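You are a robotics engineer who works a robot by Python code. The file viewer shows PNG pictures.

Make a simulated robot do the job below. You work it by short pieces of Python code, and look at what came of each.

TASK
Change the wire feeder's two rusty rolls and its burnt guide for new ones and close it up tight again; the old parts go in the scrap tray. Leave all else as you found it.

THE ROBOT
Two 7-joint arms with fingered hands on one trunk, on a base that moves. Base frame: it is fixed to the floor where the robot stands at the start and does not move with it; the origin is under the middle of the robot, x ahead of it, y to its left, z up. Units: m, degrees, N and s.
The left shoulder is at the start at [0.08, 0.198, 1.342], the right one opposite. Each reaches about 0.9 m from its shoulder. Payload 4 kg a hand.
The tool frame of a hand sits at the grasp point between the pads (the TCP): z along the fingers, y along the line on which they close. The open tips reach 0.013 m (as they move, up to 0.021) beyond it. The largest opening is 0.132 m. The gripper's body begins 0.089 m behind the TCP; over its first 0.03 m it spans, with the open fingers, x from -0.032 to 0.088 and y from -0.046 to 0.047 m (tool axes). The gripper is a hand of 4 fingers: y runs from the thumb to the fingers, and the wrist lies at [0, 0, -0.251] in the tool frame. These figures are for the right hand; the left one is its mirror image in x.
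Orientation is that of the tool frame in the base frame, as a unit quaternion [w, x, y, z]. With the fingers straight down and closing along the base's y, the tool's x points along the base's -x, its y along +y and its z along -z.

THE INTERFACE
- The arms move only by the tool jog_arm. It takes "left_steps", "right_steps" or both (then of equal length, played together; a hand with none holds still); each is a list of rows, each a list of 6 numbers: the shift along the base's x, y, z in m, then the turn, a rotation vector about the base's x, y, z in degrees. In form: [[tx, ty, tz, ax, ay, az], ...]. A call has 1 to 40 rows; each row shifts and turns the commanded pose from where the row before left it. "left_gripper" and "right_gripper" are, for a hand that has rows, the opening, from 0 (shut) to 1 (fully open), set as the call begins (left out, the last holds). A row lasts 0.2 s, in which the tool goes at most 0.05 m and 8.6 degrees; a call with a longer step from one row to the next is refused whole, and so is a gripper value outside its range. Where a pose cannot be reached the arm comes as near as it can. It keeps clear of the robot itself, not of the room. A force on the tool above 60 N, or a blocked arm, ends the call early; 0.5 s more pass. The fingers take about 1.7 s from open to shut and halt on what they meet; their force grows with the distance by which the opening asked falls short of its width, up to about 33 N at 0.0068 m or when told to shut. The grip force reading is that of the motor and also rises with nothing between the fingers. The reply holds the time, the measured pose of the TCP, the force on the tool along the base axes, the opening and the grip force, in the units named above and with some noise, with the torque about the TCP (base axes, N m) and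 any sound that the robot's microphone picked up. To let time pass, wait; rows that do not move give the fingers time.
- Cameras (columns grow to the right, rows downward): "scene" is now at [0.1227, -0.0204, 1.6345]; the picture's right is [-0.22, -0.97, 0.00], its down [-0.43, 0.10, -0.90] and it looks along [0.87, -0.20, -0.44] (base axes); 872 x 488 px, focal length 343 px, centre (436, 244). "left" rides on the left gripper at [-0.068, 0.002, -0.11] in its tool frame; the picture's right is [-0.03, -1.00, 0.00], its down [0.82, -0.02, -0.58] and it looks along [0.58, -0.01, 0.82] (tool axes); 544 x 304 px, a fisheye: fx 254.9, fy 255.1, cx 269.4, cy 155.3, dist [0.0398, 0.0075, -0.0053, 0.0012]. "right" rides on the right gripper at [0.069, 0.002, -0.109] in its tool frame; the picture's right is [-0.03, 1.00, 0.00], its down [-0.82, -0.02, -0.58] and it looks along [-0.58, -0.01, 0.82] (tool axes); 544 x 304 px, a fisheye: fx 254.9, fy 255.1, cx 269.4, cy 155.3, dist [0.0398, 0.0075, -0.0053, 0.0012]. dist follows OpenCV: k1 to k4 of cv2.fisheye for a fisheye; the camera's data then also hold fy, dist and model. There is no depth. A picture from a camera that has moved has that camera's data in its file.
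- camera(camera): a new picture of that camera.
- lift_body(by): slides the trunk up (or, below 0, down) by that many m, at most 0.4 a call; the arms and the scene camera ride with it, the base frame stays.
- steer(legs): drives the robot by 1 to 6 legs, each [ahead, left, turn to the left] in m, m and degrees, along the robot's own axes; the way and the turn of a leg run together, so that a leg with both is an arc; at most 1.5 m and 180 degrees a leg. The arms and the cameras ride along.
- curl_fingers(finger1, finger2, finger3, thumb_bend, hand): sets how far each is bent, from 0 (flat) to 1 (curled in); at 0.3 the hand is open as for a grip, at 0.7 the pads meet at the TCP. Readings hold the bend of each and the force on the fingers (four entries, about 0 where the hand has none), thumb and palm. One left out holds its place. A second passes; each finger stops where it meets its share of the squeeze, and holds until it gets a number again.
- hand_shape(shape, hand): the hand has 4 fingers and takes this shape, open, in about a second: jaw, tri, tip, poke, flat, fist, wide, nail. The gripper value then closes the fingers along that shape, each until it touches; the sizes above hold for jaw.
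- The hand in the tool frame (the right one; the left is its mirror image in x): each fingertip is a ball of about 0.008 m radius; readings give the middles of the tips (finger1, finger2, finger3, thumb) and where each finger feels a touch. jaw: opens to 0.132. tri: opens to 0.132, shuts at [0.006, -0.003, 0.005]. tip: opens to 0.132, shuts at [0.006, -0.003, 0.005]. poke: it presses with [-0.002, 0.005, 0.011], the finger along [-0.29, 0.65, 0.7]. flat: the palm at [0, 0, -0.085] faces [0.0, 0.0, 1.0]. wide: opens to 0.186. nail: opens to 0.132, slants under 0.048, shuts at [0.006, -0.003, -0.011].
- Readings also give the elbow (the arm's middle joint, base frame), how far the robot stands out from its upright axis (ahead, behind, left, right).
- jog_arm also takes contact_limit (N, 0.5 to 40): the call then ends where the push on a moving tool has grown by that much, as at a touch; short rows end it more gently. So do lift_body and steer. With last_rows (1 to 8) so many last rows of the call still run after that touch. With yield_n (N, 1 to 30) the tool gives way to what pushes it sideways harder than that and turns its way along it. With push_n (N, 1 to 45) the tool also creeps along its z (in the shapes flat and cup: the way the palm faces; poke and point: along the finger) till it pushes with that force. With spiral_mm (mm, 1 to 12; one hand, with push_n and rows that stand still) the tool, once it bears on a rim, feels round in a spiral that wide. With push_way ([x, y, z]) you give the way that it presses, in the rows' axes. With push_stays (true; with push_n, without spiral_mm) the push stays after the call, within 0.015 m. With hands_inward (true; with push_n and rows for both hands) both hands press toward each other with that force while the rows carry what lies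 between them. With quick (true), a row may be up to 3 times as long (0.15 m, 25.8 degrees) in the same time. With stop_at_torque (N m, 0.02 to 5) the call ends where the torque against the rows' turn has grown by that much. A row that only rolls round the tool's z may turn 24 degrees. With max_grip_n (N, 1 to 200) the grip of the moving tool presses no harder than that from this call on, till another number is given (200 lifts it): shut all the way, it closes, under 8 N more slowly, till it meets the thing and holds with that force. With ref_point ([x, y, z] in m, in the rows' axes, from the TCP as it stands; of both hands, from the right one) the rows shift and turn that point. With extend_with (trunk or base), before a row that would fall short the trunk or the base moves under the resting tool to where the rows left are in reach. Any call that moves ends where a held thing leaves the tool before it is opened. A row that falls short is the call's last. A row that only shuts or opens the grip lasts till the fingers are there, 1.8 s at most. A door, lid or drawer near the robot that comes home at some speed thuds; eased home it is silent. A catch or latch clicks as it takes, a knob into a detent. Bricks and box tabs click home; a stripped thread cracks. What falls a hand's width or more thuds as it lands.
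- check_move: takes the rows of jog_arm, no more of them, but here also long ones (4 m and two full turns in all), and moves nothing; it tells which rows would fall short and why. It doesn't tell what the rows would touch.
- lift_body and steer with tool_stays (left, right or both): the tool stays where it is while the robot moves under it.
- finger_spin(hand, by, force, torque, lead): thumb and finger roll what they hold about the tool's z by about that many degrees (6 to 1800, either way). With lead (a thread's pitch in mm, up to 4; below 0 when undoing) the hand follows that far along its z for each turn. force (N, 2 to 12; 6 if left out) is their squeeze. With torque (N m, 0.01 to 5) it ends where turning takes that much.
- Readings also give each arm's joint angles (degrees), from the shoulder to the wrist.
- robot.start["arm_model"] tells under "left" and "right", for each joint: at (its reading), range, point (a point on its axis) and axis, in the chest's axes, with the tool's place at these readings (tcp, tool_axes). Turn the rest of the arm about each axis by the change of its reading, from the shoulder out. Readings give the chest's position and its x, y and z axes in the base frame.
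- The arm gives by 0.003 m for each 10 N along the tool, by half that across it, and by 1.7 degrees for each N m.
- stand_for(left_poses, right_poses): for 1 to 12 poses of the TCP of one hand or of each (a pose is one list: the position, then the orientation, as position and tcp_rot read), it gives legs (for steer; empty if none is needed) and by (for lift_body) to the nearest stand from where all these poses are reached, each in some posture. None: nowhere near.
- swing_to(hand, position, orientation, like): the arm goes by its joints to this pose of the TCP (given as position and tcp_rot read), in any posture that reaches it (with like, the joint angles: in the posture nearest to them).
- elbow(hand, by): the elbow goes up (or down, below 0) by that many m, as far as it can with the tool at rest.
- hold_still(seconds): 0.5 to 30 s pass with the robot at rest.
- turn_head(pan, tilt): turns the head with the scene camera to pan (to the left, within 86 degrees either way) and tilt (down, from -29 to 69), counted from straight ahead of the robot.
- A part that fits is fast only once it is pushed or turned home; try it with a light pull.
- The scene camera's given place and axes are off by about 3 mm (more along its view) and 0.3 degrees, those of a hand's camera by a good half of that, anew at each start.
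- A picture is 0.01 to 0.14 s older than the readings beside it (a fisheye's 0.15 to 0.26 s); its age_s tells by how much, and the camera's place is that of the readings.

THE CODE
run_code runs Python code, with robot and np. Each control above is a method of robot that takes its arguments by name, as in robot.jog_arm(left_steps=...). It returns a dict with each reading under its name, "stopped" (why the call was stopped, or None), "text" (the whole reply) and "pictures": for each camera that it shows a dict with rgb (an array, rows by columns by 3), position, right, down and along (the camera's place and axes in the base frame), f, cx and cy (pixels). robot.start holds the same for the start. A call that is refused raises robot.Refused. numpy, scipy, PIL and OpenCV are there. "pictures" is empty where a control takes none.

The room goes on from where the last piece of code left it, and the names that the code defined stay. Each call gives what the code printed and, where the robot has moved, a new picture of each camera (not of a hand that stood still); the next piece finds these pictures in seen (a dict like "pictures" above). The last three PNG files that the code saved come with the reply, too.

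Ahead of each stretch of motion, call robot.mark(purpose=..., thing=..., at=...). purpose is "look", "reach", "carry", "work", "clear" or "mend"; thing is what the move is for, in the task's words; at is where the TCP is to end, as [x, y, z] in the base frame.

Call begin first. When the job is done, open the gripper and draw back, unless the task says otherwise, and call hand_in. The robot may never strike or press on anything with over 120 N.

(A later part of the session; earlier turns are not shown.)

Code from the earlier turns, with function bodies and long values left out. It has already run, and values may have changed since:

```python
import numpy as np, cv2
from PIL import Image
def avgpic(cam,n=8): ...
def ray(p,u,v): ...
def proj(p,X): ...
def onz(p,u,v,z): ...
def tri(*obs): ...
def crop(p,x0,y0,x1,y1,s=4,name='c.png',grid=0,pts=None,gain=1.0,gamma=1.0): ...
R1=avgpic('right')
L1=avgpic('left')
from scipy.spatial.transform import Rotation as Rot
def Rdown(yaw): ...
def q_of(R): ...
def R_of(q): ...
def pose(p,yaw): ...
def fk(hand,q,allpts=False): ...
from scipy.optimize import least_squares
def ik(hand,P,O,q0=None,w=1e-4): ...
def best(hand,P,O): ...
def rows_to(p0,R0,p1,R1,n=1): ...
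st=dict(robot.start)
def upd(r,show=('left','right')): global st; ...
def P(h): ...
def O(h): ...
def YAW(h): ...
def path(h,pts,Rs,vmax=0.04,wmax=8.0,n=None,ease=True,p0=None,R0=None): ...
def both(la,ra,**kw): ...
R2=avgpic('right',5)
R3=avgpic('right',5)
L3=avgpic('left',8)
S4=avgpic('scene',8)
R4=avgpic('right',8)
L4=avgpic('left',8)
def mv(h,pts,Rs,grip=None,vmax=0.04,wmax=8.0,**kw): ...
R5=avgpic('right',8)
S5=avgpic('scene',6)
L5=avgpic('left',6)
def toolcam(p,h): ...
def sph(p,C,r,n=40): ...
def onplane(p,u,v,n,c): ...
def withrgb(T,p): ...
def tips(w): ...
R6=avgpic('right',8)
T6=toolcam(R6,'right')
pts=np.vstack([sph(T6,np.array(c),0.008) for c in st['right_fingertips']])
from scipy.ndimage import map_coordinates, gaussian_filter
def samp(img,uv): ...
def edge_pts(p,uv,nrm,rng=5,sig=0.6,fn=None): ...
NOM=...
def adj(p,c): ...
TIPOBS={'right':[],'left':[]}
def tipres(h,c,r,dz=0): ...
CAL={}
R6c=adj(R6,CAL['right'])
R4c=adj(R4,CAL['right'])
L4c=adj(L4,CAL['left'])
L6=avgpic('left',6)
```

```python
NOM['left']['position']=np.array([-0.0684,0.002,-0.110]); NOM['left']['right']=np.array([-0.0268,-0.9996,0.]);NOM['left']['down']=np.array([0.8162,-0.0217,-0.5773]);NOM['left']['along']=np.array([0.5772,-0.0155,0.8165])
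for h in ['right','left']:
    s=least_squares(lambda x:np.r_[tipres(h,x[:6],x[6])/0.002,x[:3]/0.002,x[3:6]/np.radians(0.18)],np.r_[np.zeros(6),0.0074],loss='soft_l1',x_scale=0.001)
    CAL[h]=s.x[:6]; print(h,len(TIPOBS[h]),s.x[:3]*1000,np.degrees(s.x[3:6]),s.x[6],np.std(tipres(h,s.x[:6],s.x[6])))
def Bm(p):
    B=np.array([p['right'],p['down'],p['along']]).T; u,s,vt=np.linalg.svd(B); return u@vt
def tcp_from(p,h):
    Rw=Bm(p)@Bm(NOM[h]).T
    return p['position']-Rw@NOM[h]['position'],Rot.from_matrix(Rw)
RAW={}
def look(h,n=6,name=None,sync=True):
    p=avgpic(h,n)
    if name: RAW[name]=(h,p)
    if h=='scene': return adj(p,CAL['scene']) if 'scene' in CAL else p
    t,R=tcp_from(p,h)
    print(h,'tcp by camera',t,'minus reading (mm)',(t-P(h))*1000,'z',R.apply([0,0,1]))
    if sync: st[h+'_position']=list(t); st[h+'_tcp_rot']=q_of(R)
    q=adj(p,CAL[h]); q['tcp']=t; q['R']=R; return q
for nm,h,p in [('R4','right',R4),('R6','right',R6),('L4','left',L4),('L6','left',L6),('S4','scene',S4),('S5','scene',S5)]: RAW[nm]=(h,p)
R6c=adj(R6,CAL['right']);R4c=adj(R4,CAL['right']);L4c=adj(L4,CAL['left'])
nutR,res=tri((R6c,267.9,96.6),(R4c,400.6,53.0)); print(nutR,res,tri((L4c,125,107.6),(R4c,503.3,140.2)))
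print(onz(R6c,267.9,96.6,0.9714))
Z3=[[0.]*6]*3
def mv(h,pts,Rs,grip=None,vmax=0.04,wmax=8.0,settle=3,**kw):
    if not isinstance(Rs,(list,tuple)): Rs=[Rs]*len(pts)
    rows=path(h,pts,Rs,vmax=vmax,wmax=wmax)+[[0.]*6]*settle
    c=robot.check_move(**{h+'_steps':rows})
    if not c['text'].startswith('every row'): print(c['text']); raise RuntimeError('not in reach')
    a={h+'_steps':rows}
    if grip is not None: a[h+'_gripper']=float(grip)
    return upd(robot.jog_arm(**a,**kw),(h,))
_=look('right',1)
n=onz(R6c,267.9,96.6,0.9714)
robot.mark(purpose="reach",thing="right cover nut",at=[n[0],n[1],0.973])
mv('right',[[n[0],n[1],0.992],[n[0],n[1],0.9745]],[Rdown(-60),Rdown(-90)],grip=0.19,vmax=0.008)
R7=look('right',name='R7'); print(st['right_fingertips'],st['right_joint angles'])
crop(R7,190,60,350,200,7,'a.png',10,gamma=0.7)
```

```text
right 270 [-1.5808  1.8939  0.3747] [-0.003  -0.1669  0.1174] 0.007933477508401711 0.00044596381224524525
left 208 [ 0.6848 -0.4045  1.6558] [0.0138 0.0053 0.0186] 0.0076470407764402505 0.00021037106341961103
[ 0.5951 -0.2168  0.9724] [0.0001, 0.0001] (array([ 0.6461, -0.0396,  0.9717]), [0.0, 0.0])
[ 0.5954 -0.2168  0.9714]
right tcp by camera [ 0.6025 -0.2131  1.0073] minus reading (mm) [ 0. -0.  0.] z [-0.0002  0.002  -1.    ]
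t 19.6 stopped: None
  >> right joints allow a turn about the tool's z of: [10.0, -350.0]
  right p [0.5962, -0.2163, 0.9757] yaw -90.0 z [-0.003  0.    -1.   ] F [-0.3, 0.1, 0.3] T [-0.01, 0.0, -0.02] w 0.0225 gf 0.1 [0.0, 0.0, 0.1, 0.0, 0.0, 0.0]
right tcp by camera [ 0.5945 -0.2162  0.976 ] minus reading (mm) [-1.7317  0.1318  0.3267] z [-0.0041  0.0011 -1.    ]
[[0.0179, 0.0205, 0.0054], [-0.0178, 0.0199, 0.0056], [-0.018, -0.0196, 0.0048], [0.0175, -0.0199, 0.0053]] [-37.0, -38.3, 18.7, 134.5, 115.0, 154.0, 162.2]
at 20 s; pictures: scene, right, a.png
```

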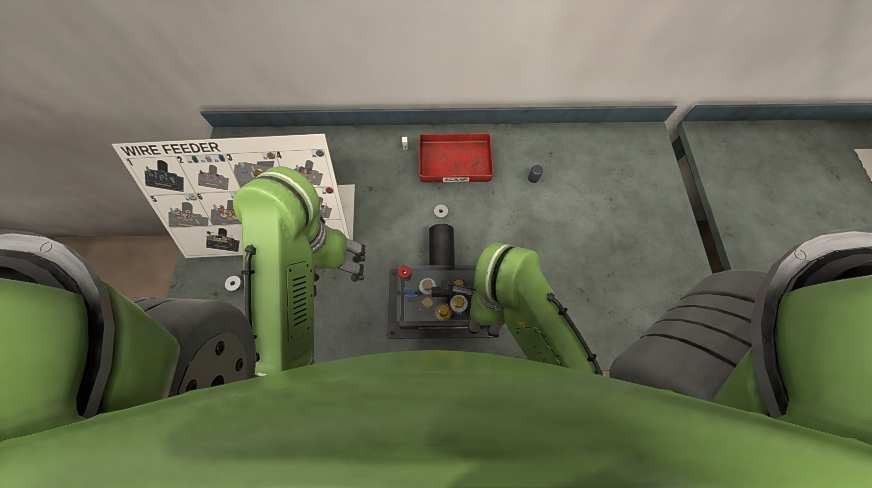

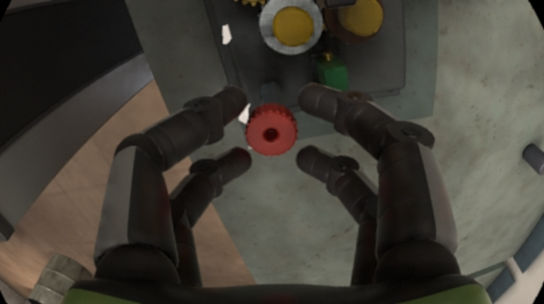

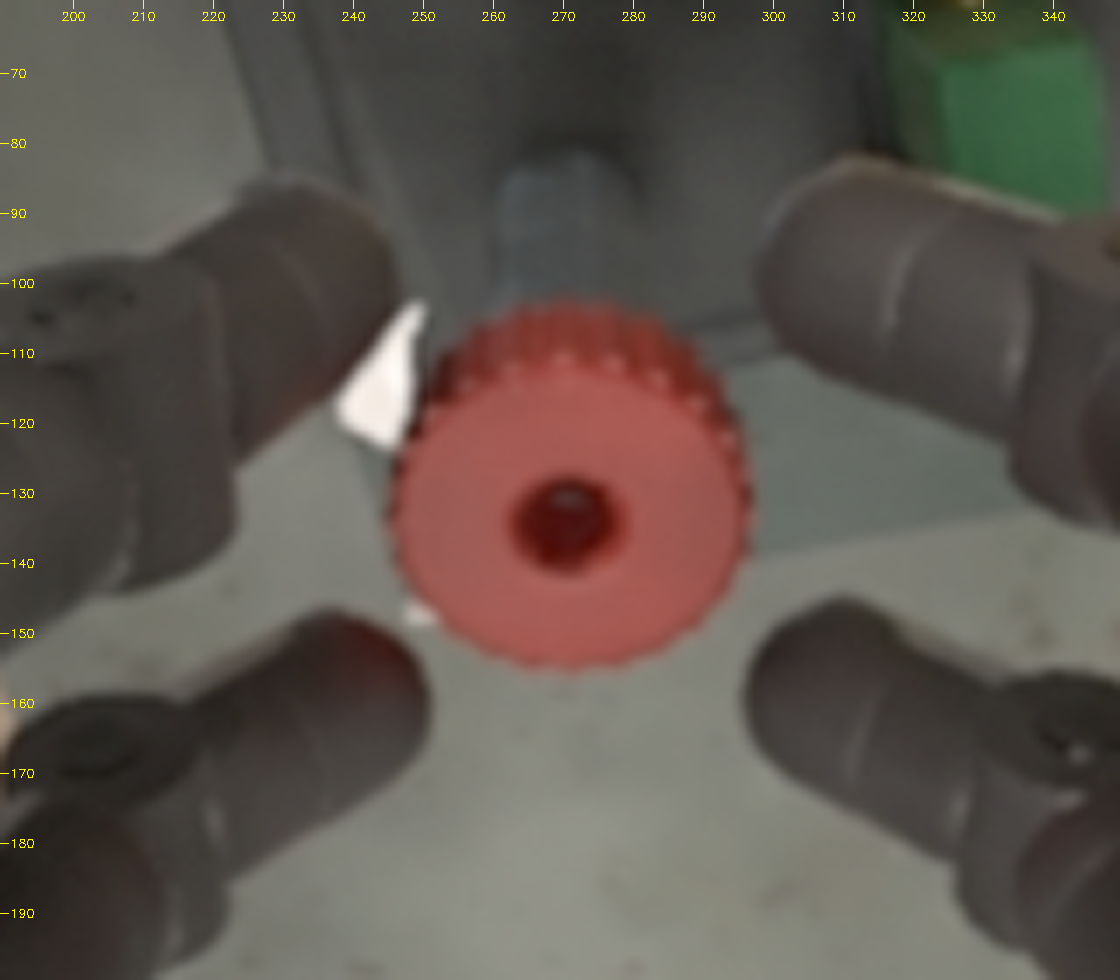

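```python
print(tri((R6c,267.9,96.6),(R4c,400.6,53.0),(R7,270.6,134.7)))
print(tri((R6c,267.9,96.6),(R7,270.6,134.7)))
R7b=look('right',2)
for z in (0.970,0.971,0.972,0.973):
    X=onz(R7,270.6,134.7,z); print(z,X,R7['R'].inv().apply(X-R7['tcp']), np.linalg.norm(onz(R7,244.5,133,z)-onz(R7,297.3,133,z)))
def circ(C,r,n=48):
    t=np.linspace(0,2*np.pi,n,endpoint=False); return np.array(C)+r*np.c_[np.cos(t),np.sin(t),0*t]
X=onz(R7,270.6,134.7,0.9715)
pts=np.vstack([proj(R7,circ(X,0.0138)),proj(R7,circ(X-[0,0,0.009],0.0138)),proj(R7,circ(X,0.004,16))])
crop(R7,230,85,310,165,12,'a.png',10,gamma=0.7,pts=pts)
crop(R1,240,220,290,290,12,'b.png',10,gamma=0.7)
```

```text
(array([ 0.5945, -0.2168,  0.9728]), [0.0004, 0.0007, 0.0011])
(array([ 0.594 , -0.2166,  0.9734]), [0.0007, 0.0007])
right tcp by camera [ 0.5945 -0.2162  0.976 ] minus reading (mm) [ 0. -0.  0.] z [-0.0041  0.0011 -1.    ]
0.97 [ 0.5933 -0.2181  0.97  ] [-0.0019 -0.0011  0.006 ] 0.027983222085132976
0.971 [ 0.5934 -0.2175  0.971 ] [-0.0013 -0.0011  0.005 ] 0.027743008613237446
0.972 [ 0.5934 -0.2169  0.972 ] [-0.0007 -0.0011  0.004 ] 0.02750279514134181
0.973 [ 0.5934 -0.2163  0.973 ] [-0.0001 -0.0011  0.003 ] 0.0272625816694464
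at 20 s; pictures: a.png, b.png
```

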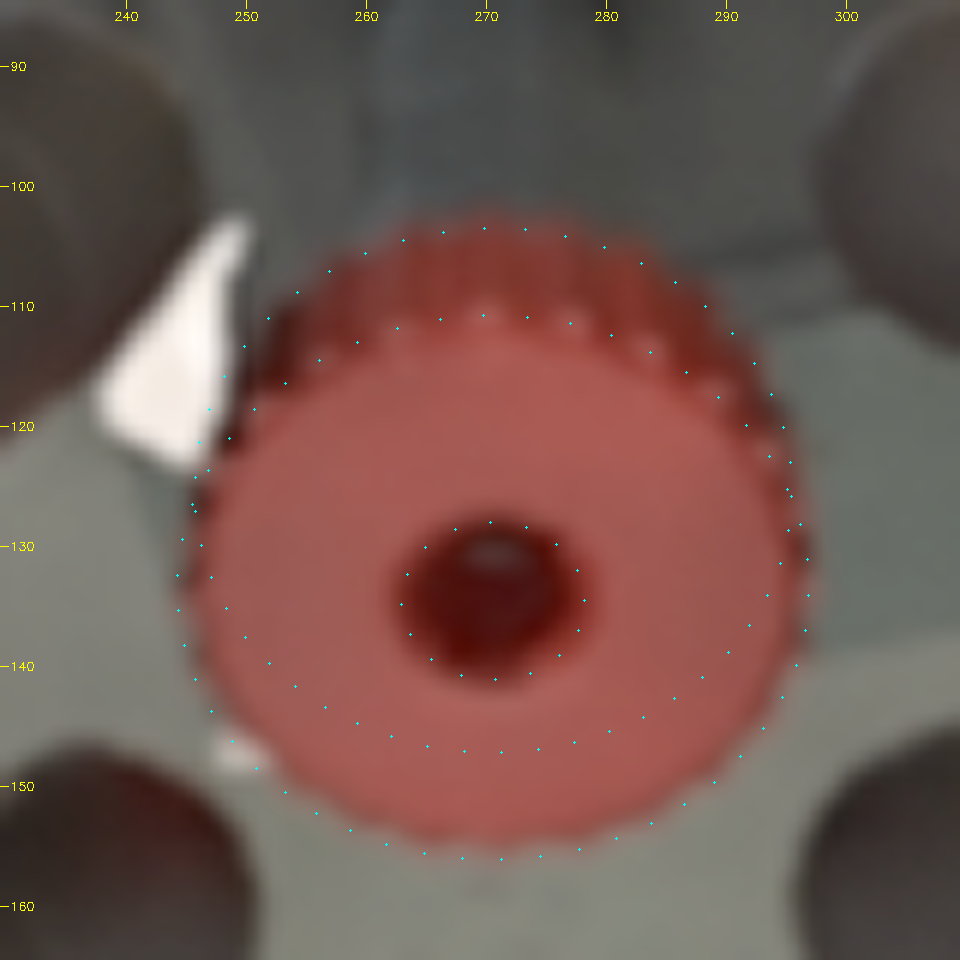

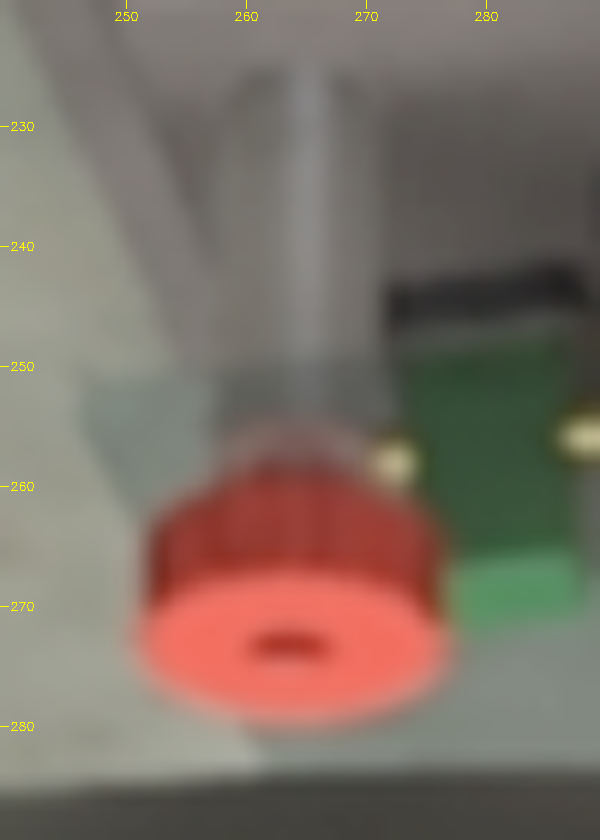

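```python
def nudge(h,d,rv=(0,0,0),n=2,settle=4,grip=None,**kw):
    rows=[list(map(float,np.r_[np.array(d)/n,np.array(rv)/n]))]*n+[[0.]*6]*settle
    a={h+'_steps':rows}
    if grip is not None: a[h+'_gripper']=float(grip)
    return upd(robot.jog_arm(**a,**kw),(h,))
nudge('right',[-0.0007,-0.0004,-0.0028])
print(st['chest position'],st['chest axes'])
R8=look('right',name='R8')
crop(R8,190,60,350,200,7,'a.png',10,gamma=0.7)
def darkc(p,u,v,r=10):
    a=p['rgb'][int(v-r):int(v+r+1),int(u-r):int(u+r+1)].astype(float)
    g=a[...,0]; bg=np.median(np.r_[g[0],g[-1],g[:,0],g[:,-1]]); th=(bg+np.percentile(g,15))/2
    w=(g<th).astype(float); yy,xx=np.mgrid[:g.shape[0],:g.shape[1]]
    return (xx*w).sum()/w.sum()+int(u-r),(yy*w).sum()/w.sum()+int(v-r)
uv=darkc(R8,272,137); print(uv)
X=onz(R8,*uv,0.972); print(X,R8['R'].inv().apply(X-R8['tcp']))
```

```text
t 20.9 stopped: None
  >> right joints allow a turn about the tool's z of: [10.0, -350.0]
  right p [0.5945, -0.2165, 0.9711] yaw -90.0 z [-0.004  0.001 -1.   ] F [-0.5, -0.9, -0.2] T [-0.04, 0.02, 0.01] w 0.0225 gf 0.0 [0.0, 0.0, 0.1, 0.0, 0.0, 0.1]
[0.3701, -0.158, 1.432] [[0.9838, 0.1792, -0.0001], [-0.1792, 0.9838, 0.0], [0.0001, 0.0, 1.0]]
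right tcp by camera [ 0.5944 -0.2166  0.9721] minus reading (mm) [-0.0932 -0.1372  1.0394] z [-0.005   0.0023 -1.    ]
(np.float64(274.16312056737587), np.float64(137.70212765957447))
[ 0.5951 -0.2169  0.972 ] [-0.0002  0.0007  0.0001]
at 21 s; pictures: scene, right, a.png
```

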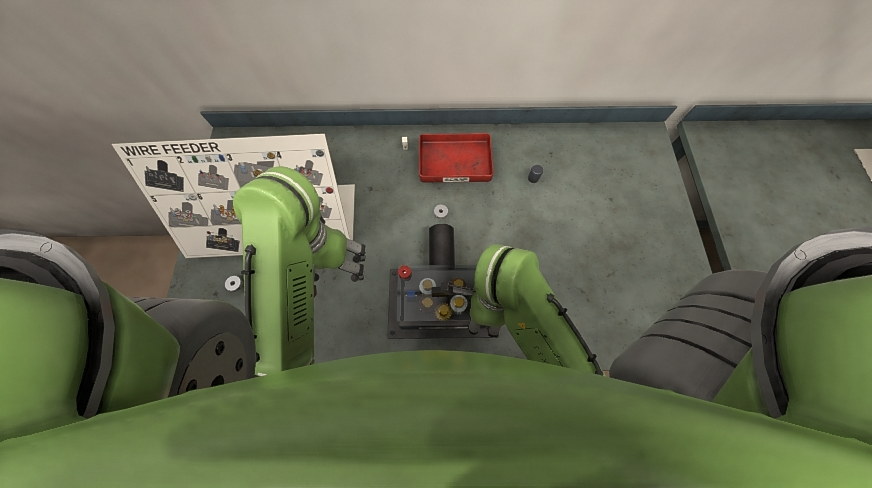

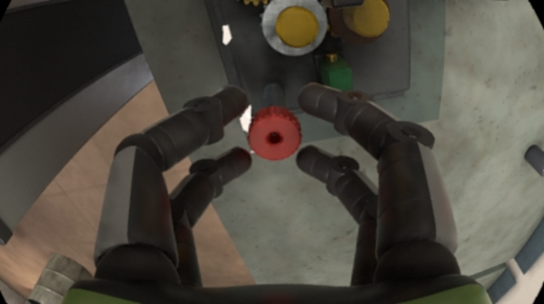

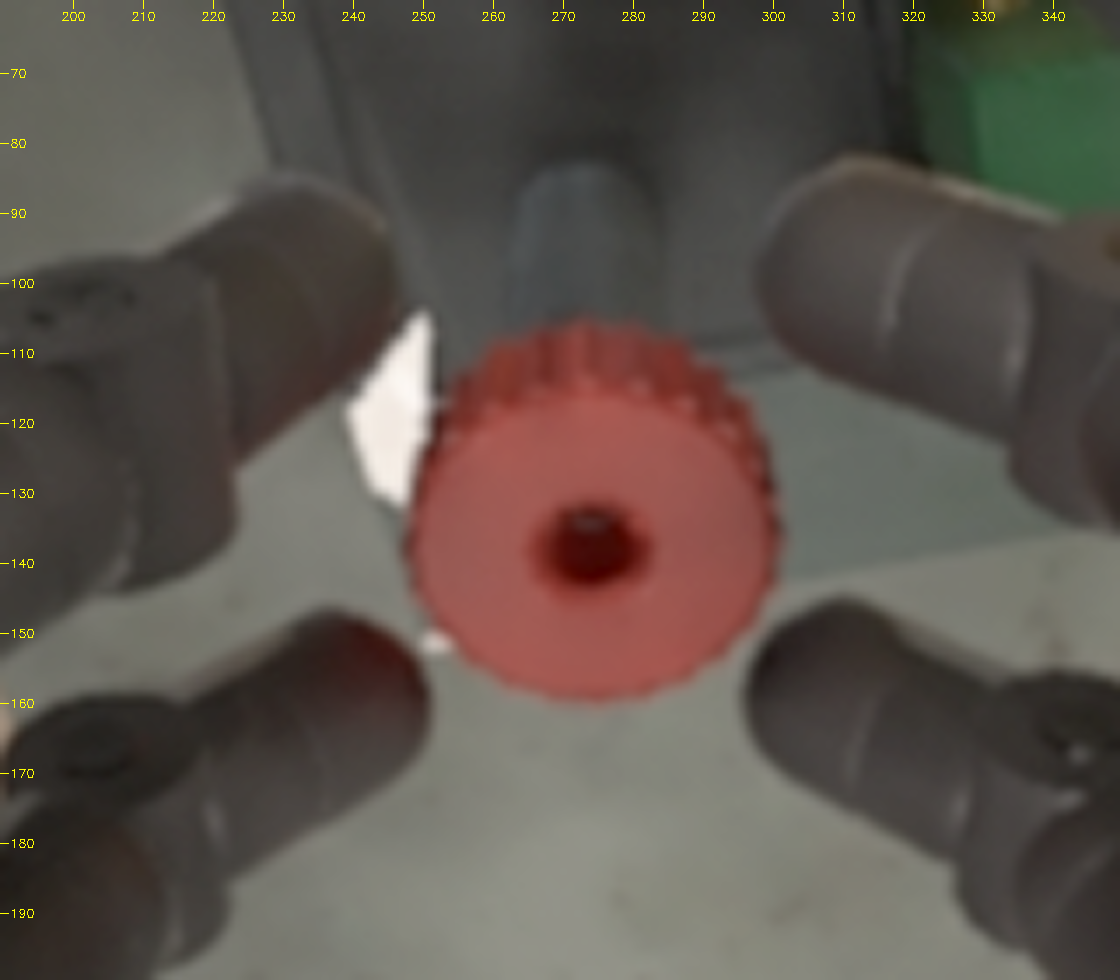

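```python
robot.mark(purpose="work",thing="right cover nut",at=[0.595,-0.217,0.972])
upd(robot.jog_arm(right_steps=[[0.0005,-0.0002,0,0,0,0]]+Z3,right_gripper=0.0,max_grip_n=22),('right',))
print(st['right_fingertips'])
R9=look('right',3,name='R9',sync=False)
crop(R9,190,60,350,200,7,'a.png',10,gamma=0.7)
```

```text
t 22.5 stopped: None
  >> right joints allow a turn about the tool's z of: [10.0, -350.0]
  right p [0.5966, -0.2159, 0.9719] yaw -90.0 z [-0.004  0.001 -1.   ] F [-0.9, 0.8, 0.2] T [0.04, 0.02, 0.0] w 0.0 gf 15.4 [0.0, 0.1, 0.0, 0.1, 0.0, 0.0]
[[0.0177, 0.0059, 0.0048], [-0.0182, 0.0054, 0.0049], [-0.0174, -0.0046, 0.0051], [0.0188, -0.004, 0.0046]]
right tcp by camera [ 0.5976 -0.2171  0.9727] minus reading (mm) [ 0.9952 -1.1716  0.7945] z [-0.0028  0.0029 -1.    ]
at 23 s; pictures: scene, right, a.png
```

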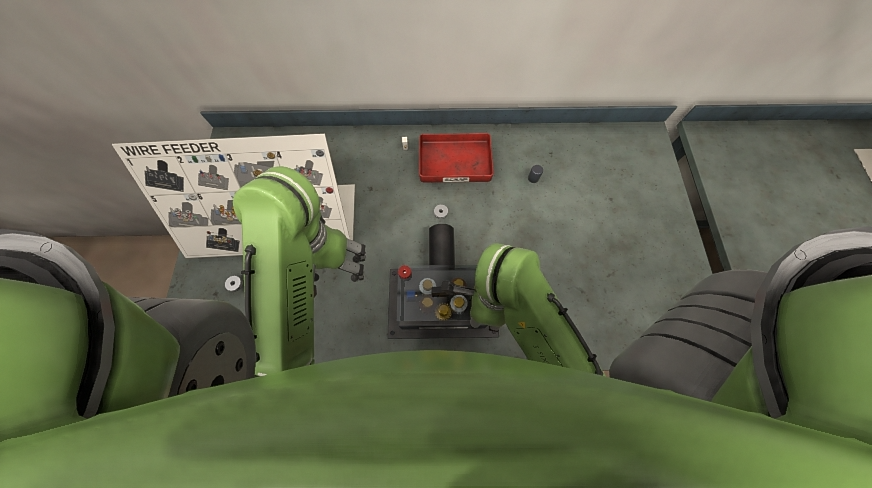

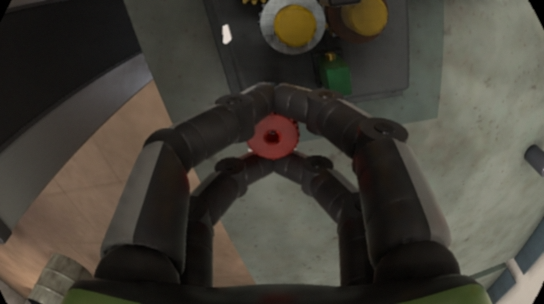

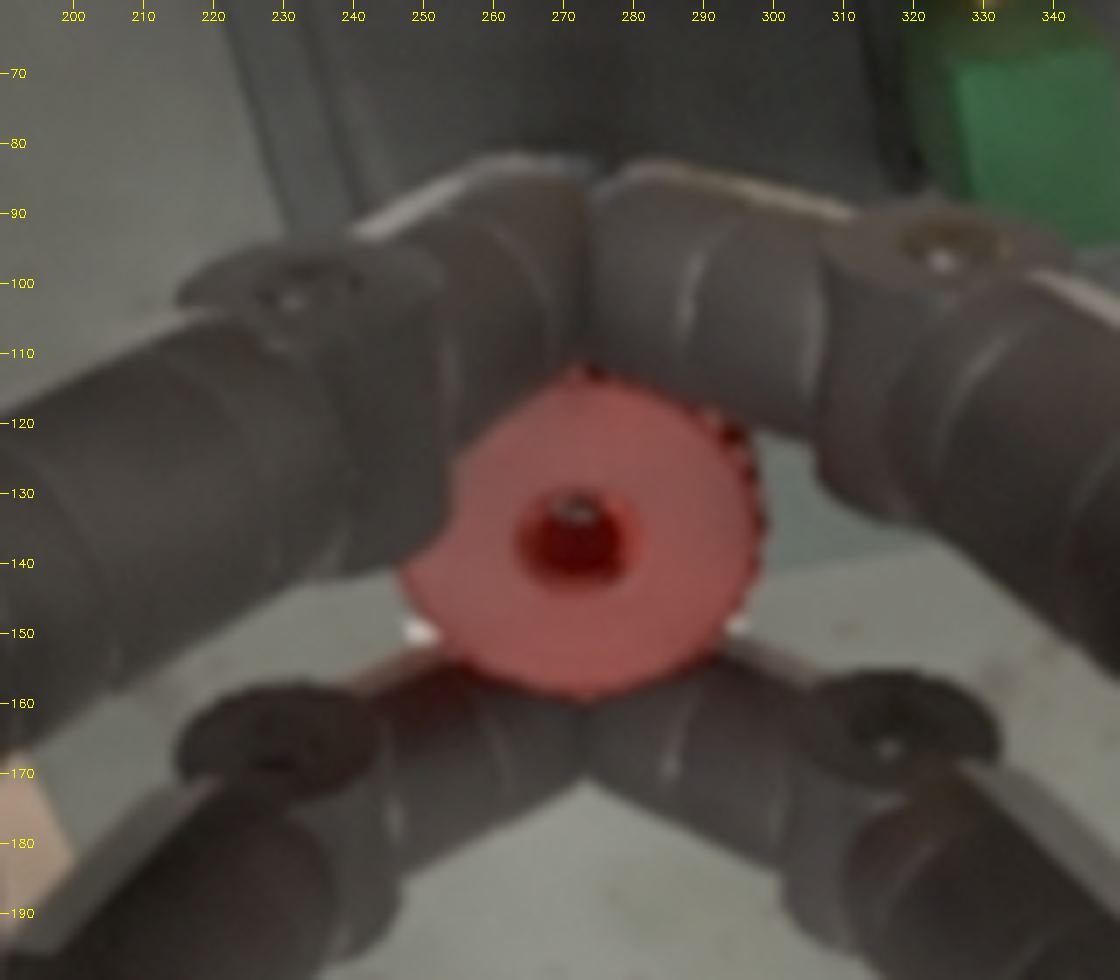

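```python
r=upd(robot.jog_arm(right_steps=[[0,0,0,0,0,4.0]]*3+Z3,stop_at_torque=0.5),('right',))
print(r['text'])
R10=look('right',3,name='R10',sync=False)
T=toolcam(R10,'right'); 
pts=np.vstack([sph(adj(NOM['right'],CAL['right']),np.array(c),0.008) for c in st['right_fingertips']])
crop(R10,210,70,340,190,8,'a.png',10,gamma=0.7,pts=pts)
```

```text
t 24.2 stopped: None
  >> right joints allow a turn about the tool's z of: [30.0, -340.0]
  right p [0.5966, -0.2158, 0.9716] yaw -78.2 z [-0.003  0.003 -1.   ] F [0.2, 0.4, 1.3] T [-0.01, 0.0, -0.03] w 0.0 gf 15.5 [0.1, 0.1, 0.0, 0.0, 0.0, 0.0]
time: 24.2
left_position: [0.6093, 0.0795, 1.0528]
left_tcp_rot: [-0.002, 0.996, 0.086, 0.0]
left_ft_force: [-0.8, 0.2, -0.1]
left_mean force: [-0.14, 0.18, 0.08]
left_ft_torque: [-0.03, 0.02, 0.01]
left_grip_width: 0.0595
left_finger_force: 0.0
left_shape: jaw
left_bend: [0.52, 0.52, 0.52, 0.52]
left_finger forces: [0.0, 0.0, 0.0, 0.1, 0.1, 0.1]
left_fingertips: [[-0.0181, 0.0379, 0.005], [0.0183, 0.0378, 0.0047], [0.0189, -0.0378, 0.005], [-0.0186, -0.0378, 0.005]]
left_joint angles: [-2.2, -61.2, 69.4, 110.1, 105.0, 164.6, 16.8]
left_elbow: [0.3259, 0.0372, 1.19]
right_position: [0.5966, -0.2158, 0.9716]
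right_tcp_rot: [-0.002, 0.631, 0.776, 0.0]
right_ft_force: [0.2, 0.4, 1.3]
right_mean force: [-0.29, 0.15, 0.18]
right_ft_torque: [-0.01, 0.0, -0.03]
right_grip_width: 0.0
right_finger_force: 15.5
right_shape: tip
right_bend: [0.71, 0.71, 0.71, 0.7]
right_finger forces: [0.1, 0.1, 0.0, 0.0, 0.0, 0.0]
right_fingertips: [[0.0177, 0.0059, 0.0048], [-0.0182, 0.0054, 0.0049], [-0.0174, -0.0046, 0.0051], [0.0188, -0.004, 0.0046]]
right_joint angles: [-36.7, -39.0, 19.4, 133.6, 117.0, 151.7, 152.0]
right_elbow: [0.397, -0.4333, 1.1307]
right joints allow a turn about the tool's z of: [30.0, -340.0]
trunk travel left (down, up): [-0.842, -0.002]
robot x, y, heading: [0.3686, -0.1579, 10.4]
stands out: [0.334, 0.275, 0.275, 0.348]
chest position: [0.37, -0.1579, 1.4321]
chest axes: [[0.9838, 0.1792, 0.0], [-0.1792, 0.9838, -0.0001], [0.0, 0.0001, 1.0]]
head pan, tilt: [0.0, 68.7]
right tcp by camera [ 0.5957 -0.217   0.9729] minus reading (mm) [-0.9194 -1.2372  1.3178] z [-0.0073 -0.0002 -1.    ]
at 24 s; pictures: scene, right, a.png
```

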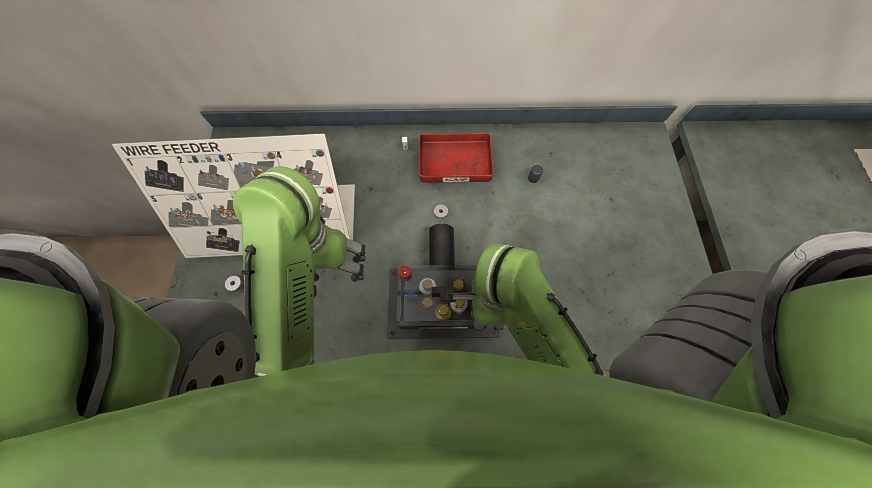

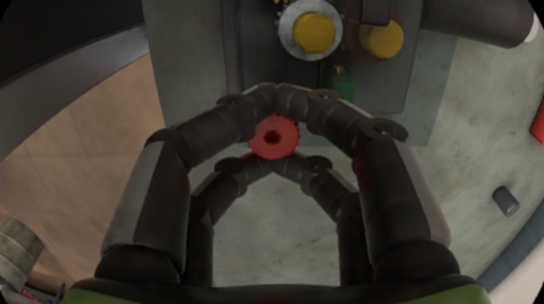

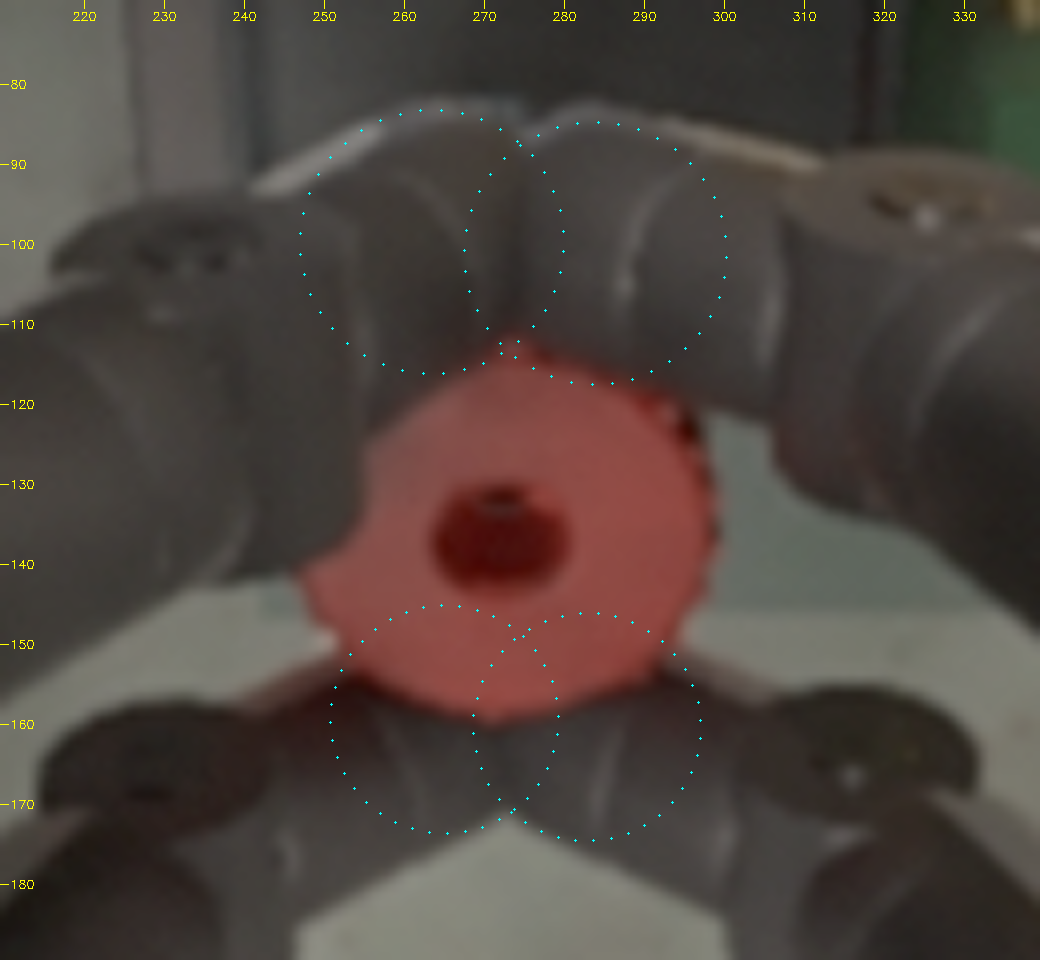

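```python
robot.mark(purpose="mend",thing="right cover nut",at=[0.598,-0.234,0.972])
ex=O('right').apply([1,0,0]); print(ex)
d=-ex*0.001; d[2]=0
r=upd(robot.jog_arm(right_steps=[list(map(float,np.r_[d,0,0,0]))]*8,contact_limit=2.5),('right',))
print(st['right_fingertips'])
R11=look('right',3,name='R11',sync=False)
crop(R11,210,70,340,190,8,'a.png',10,gamma=0.7,pts=pts)
```

```text
[-0.2039  0.979   0.0031]
t 25.2 stopped: stopped in row 3 (right hand): the force on the tool changed by as much as was asked; the commanded pose now lies on the row's line, as far along as the tool got
  >> right joints allow a turn about the tool's z of: [30.0, -340.0]
  >> stopped in row 3 (right hand): the force on the tool changed by as much as was asked; the commanded pose now lies on the row's line, as far along as the tool got
  right p [0.5966, -0.216, 0.9716] yaw -78.1 z [-0.004  0.001 -1.   ] F [-0.5, 1.2, 0.4] T [0.04, -0.05, -0.01] w 0.0 gf 17.8 [0.0, 0.1, 0.1, 0.0, 0.0, 0.0]
[[0.0177, 0.0059, 0.0048], [-0.0182, 0.0054, 0.0049], [-0.0174, -0.0046, 0.0051], [0.0188, -0.004, 0.0046]]
right tcp by camera [ 0.5958 -0.2172  0.9728] minus reading (mm) [-0.8476 -1.1814  1.1803] z [-0.0077  0.0003 -1.    ]
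at 25 s; pictures: scene, a.png
```

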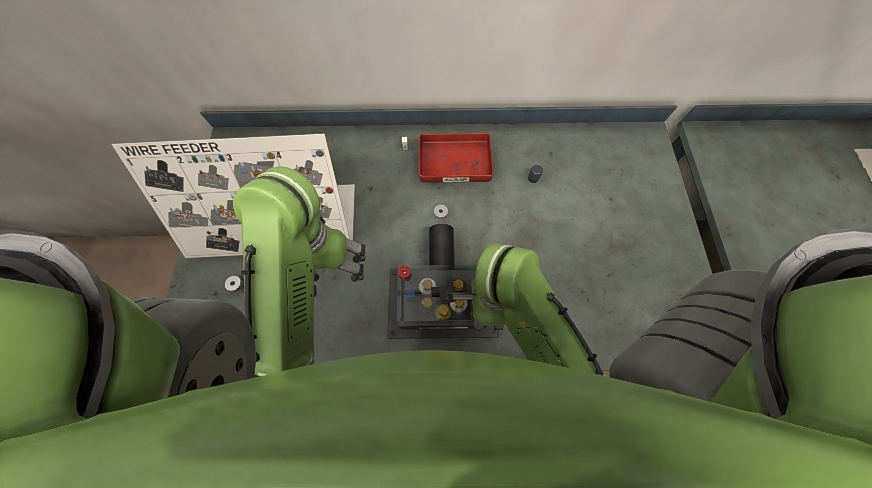

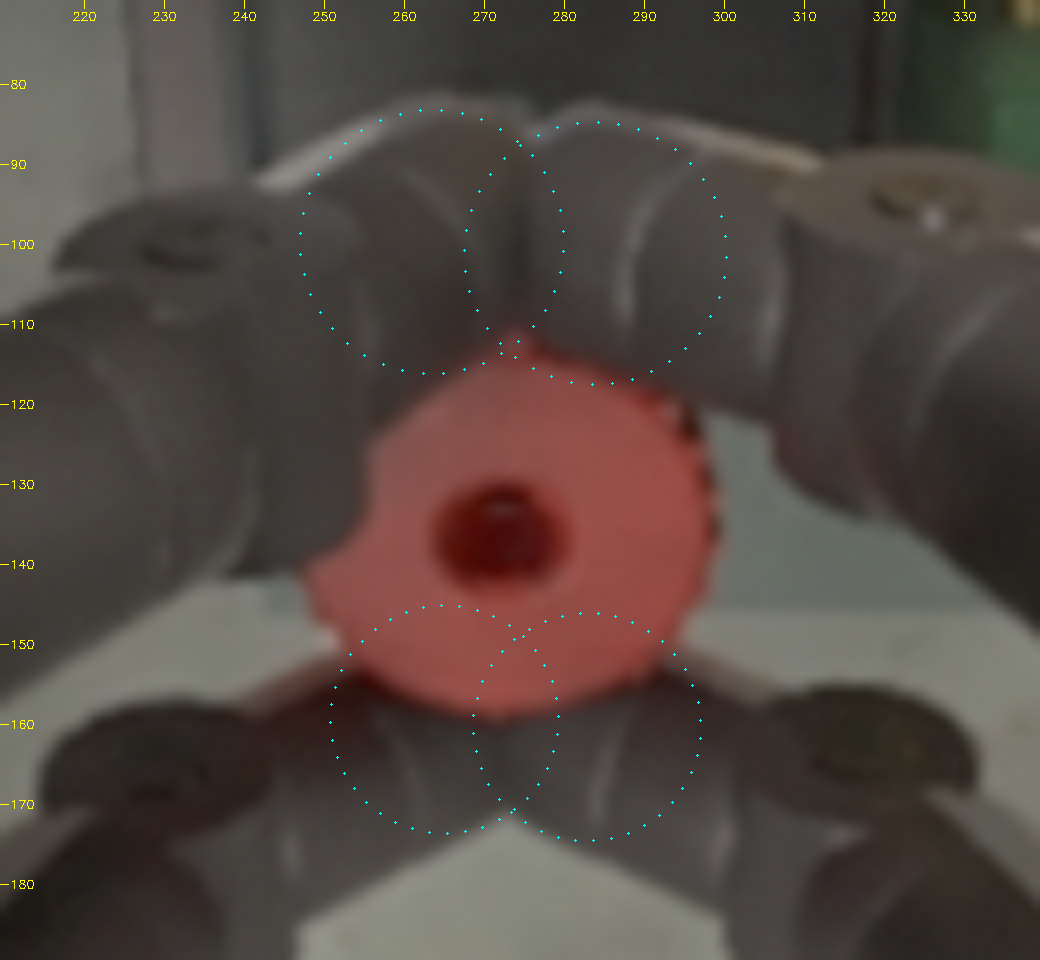

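```python
robot.mark(purpose="work",thing="right cover nut",at=[0.595,-0.217,0.972])
r=upd(robot.jog_arm(right_steps=[[0,0,0,0,0,12.5]]*3+Z3,stop_at_torque=0.5),('right',))
print(st['right_fingertips'],st['right_mean force'])
R12=look('right',6,name='R12',sync=False)
def side(ps,box,s=8,name='a.png',gamma=0.7):
    x0,y0,x1,y1=box
    im=np.hstack([cv2.resize((255*(p['rgb'][y0:y1,x0:x1]/255.)**gamma).astype(np.uint8),None,fx=s,fy=s,interpolation=cv2.INTER_CUBIC) for p in ps])
    Image.fromarray(im).save(name)
side([R9,R11,R12],(240,100,305,170),8)
```

```text
t 26.5 stopped: None
  >> right joints allow a turn about the tool's z of: [60.0, -300.0]
  right p [0.5965, -0.2159, 0.9715] yaw -40.2 z [-0.003 -0.001 -1.   ] F [-0.6, 2.4, 0.4] T [-0.01, 0.01, -0.02] w 0.0 gf 21.7 [0.0, 0.1, 0.0, 0.0, 0.0, 0.1]
[[0.0177, 0.0059, 0.0048], [-0.0179, 0.0044, 0.0046], [-0.0174, -0.0046, 0.0051], [0.0191, -0.0031, 0.0042]] [-0.64, 2.04, 0.27]
right tcp by camera [ 0.5955 -0.2172  0.9712] minus reading (mm) [-0.9661 -1.2667 -0.2775] z [-0.0068 -0.0017 -1.    ]
at 27 s; pictures: scene, right, a.png
```

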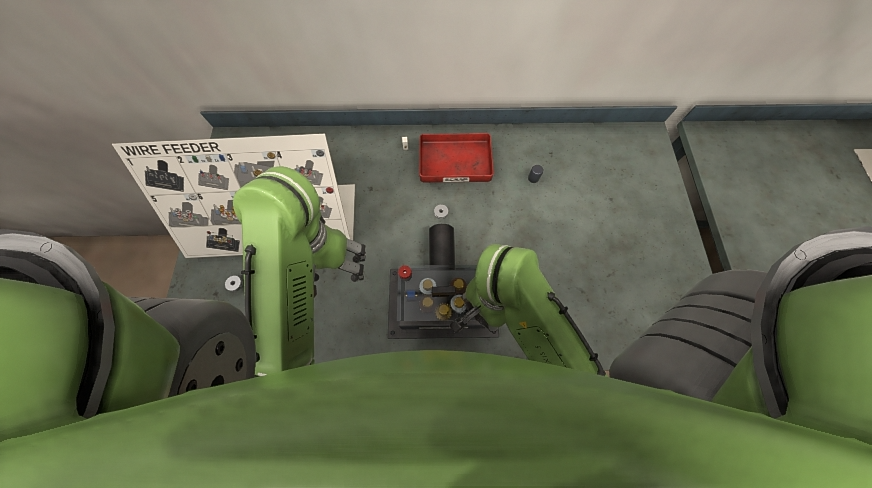

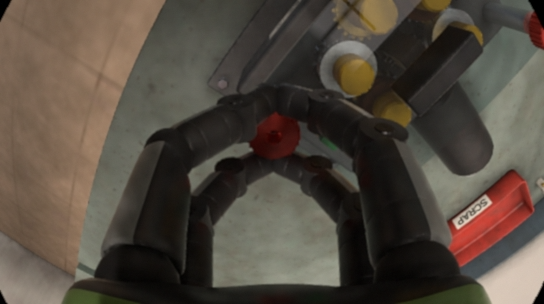

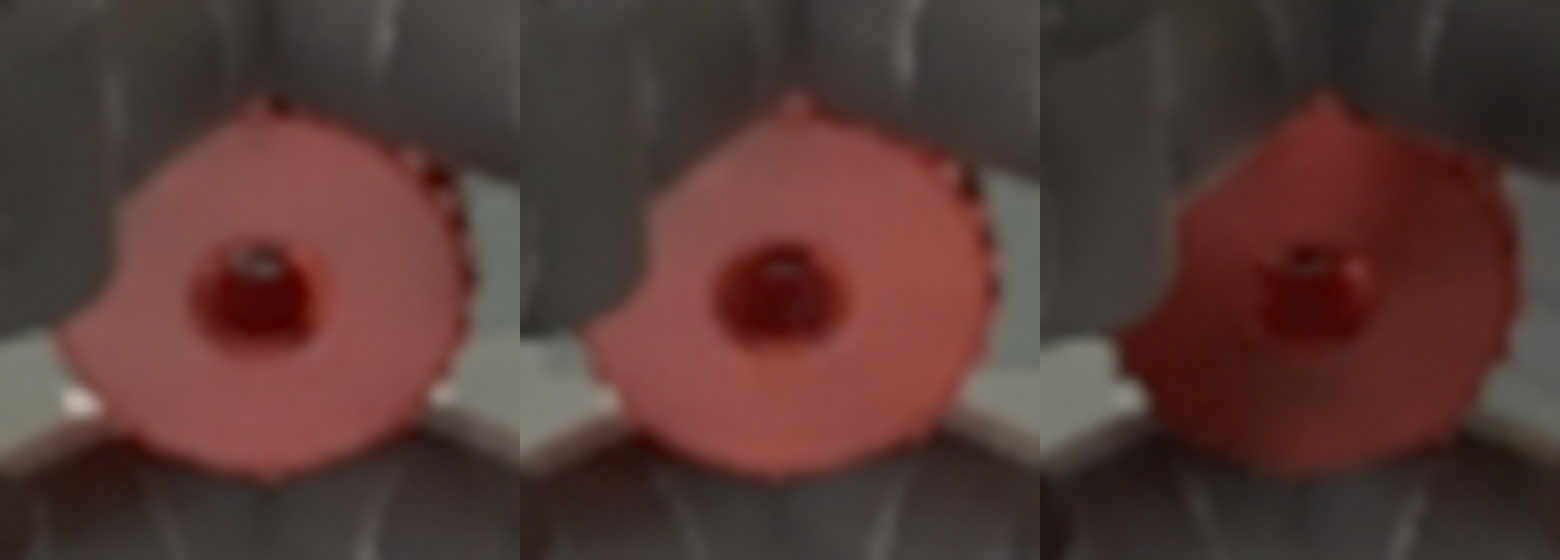

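```python
import matplotlib; matplotlib.use('Agg'); import matplotlib.pyplot as plt
camT=adj(NOM['right'],CAL['right'])
def polar(p,uv,z=0.0,cam=None,rs=np.arange(0.010,0.0171,0.0001),an=np.arange(0,360,1.)):
    cam=cam or camT
    C=onplane(cam,*uv,[0,0,1],z)
    A,Rr=np.meshgrid(np.radians(an),rs)
    X=C+np.stack([Rr*np.cos(A),Rr*np.sin(A),0*A],-1)
    uvv=proj(cam,X.reshape(-1,3)).reshape(*A.shape,2)
    img=p['rgb'].astype(float)
    return np.stack([map_coordinates(img[...,c],[uvv[...,1],uvv[...,0]],order=3) for c in range(3)],-1)
ims=[polar(R8,(274.1,137.7)),polar(R9,(272,136.8)),polar(R11,(272.2,136.8)),polar(R12,(274,136.5))]
im=np.vstack(ims); im=(255*(np.clip(im,0,255)/255)**0.6).astype(np.uint8)
im=cv2.resize(im,None,fx=4.5,fy=3,interpolation=cv2.INTER_LINEAR)
for a in range(0,360,15): cv2.line(im,(int(a*4.5),0),(int(a*4.5),15),(255,255,0),1); cv2.putText(im,str(a),(int(a*4.5),28),0,0.4,(255,255,0),1)
Image.fromarray(im).save('a.png')
```

```text
Traceback (most recent call last):
  File "code27", line 2, in <module>
    import matplotlib; matplotlib.use('Agg'); import matplotlib.pyplot as plt
    ^^^^^^^^^^^^^^^^^
ModuleNotFoundError: No module named 'matplotlib'
at 27 s; pictures: none, as the robot has not moved
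```

```python
camT=adj(NOM['right'],CAL['right'])
def polar(p,uv,z=0.0,cam=None,rs=np.arange(0.010,0.0171,0.0001),an=np.arange(0,360,1.)):
    cam=cam or camT
    C=onplane(cam,*uv,[0,0,1],z)
    A,Rr=np.meshgrid(np.radians(an),rs)
    X=C+np.stack([Rr*np.cos(A),Rr*np.sin(A),0*A],-1)
    uvv=proj(cam,X.reshape(-1,3)).reshape(*A.shape,2)
    img=p['rgb'].astype(float)
    return np.stack([map_coordinates(img[...,c],[uvv[...,1],uvv[...,0]],order=3) for c in range(3)],-1)
ims=[polar(R8,(274.1,137.7)),polar(R9,(272,136.8)),polar(R11,(272.2,136.8)),polar(R12,(274,136.5))]
im=np.vstack(ims); im=(255*(np.clip(im,0,255)/255)**0.6).astype(np.uint8)
im=cv2.resize(im,None,fx=4.5,fy=3,interpolation=cv2.INTER_LINEAR)
for a in range(0,360,15): cv2.line(im,(int(a*4.5),0),(int(a*4.5),15),(255,255,0),1); cv2.putText(im,str(a),(int(a*4.5),28),0,0.4,(255,255,0),1)
Image.fromarray(im).save('a.png')
for nm,m in zip(['R8','R9','R11','R12'],ims):
    red=(m[...,0]-m[...,1])/(m.sum(-1)+20)
    g=red[22:55].mean(0)
    out=[]
    for a0,a1 in [(90,135),(140,215),(225,260)]:
        a=np.arange(a0,a1); y=g[a]-np.polyval(np.polyfit(a,g[a],2),a); c=(y*np.exp(2j*np.pi*a/15)).mean()
        out.append((round(abs(c)*1000,1),round(np.angle(c)/2/np.pi*15%15,1)))
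    print(nm,out)
```

```text
R8 [(np.float64(8.5), np.float64(0.4)), (np.float64(5.8), np.float64(14.0)), (np.float64(5.6), np.float64(14.6))]
R9 [(np.float64(10.1), np.float64(11.9)), (np.float64(1.7), np.float64(13.9)), (np.float64(1.6), np.float64(4.0))]
R11 [(np.float64(6.7), np.float64(5.1)), (np.float64(1.0), np.float64(5.5)), (np.float64(7.8), np.float64(5.3))]
R12 [(np.float64(8.3), np.float64(7.6)), (np.float64(2.8), np.float64(10.3)), (np.float64(12.8), np.float64(7.0))]
at 27 s; pictures: a.png
```

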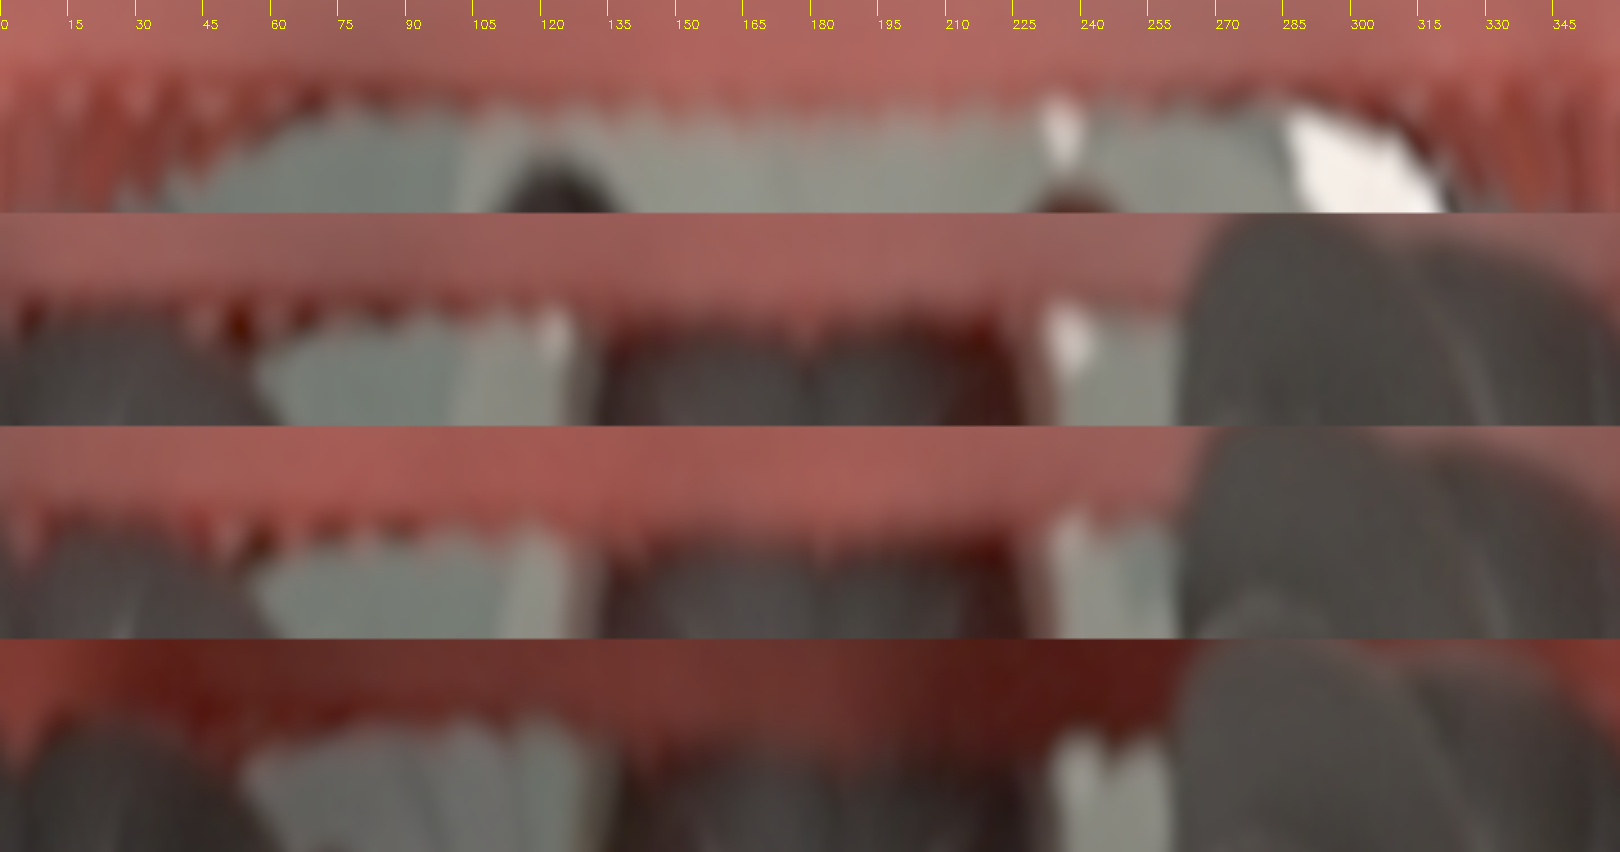

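```python
def roll(h,deg,dz=0.0,dxy=(0,0),settle=2,grip=None,step=23.5,**kw):
    N=int(np.ceil(abs(deg)/step))
    w=np.ones(N)
    if N>=5:
        N+=1; w=np.ones(N); w[0]=w[-1]=0.5
    w/=w.sum()
    rows=[[dxy[0]*k,dxy[1]*k,dz*k,0,0,deg*k] for k in w]+[[0.]*6]*settle
    a={h+'_steps':[list(map(float,r)) for r in rows]}
    if grip is not None: a[h+'_gripper']=float(grip)
    r=upd(robot.jog_arm(**a,**kw),(h,)); print('  mean F',r.get(h+'_mean force'),'j7',st[h+'_joint angles'][6]); return r
roll('right',288,dz=0.001,dxy=(-0.0001,0.0003),settle=3)
print(st['right_fingertips'])
R13=look('right',6,name='R13',sync=False)
side([R11,R12,R13],(240,100,305,170),8)
```

```text
t 30.2 stopped: None
  >> right joints allow a turn about the tool's z of: [350.0, -10.0]
  right p [0.5953, -0.218, 0.973] yaw -112.4 z [-0.001  0.002 -1.   ] F [0.2, -1.2, 0.0] T [0.0, 0.02, 0.01] w 0.0 gf 15.0 [0.0, 0.0, 0.0, 0.0, 0.1, 0.0]
  mean F [-0.17, -0.41, 0.27] j7 -160.4
[[0.0175, 0.0075, 0.0054], [-0.0174, 0.0031, 0.0046], [-0.0175, -0.0032, 0.0051], [0.0191, -0.0031, 0.0042]]
right tcp by camera [ 0.5948 -0.2183  0.9741] minus reading (mm) [-0.5034 -0.2766  1.1314] z [ 0.0005  0.0007 -1.    ]
at 30 s; pictures: scene, right, a.png
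```

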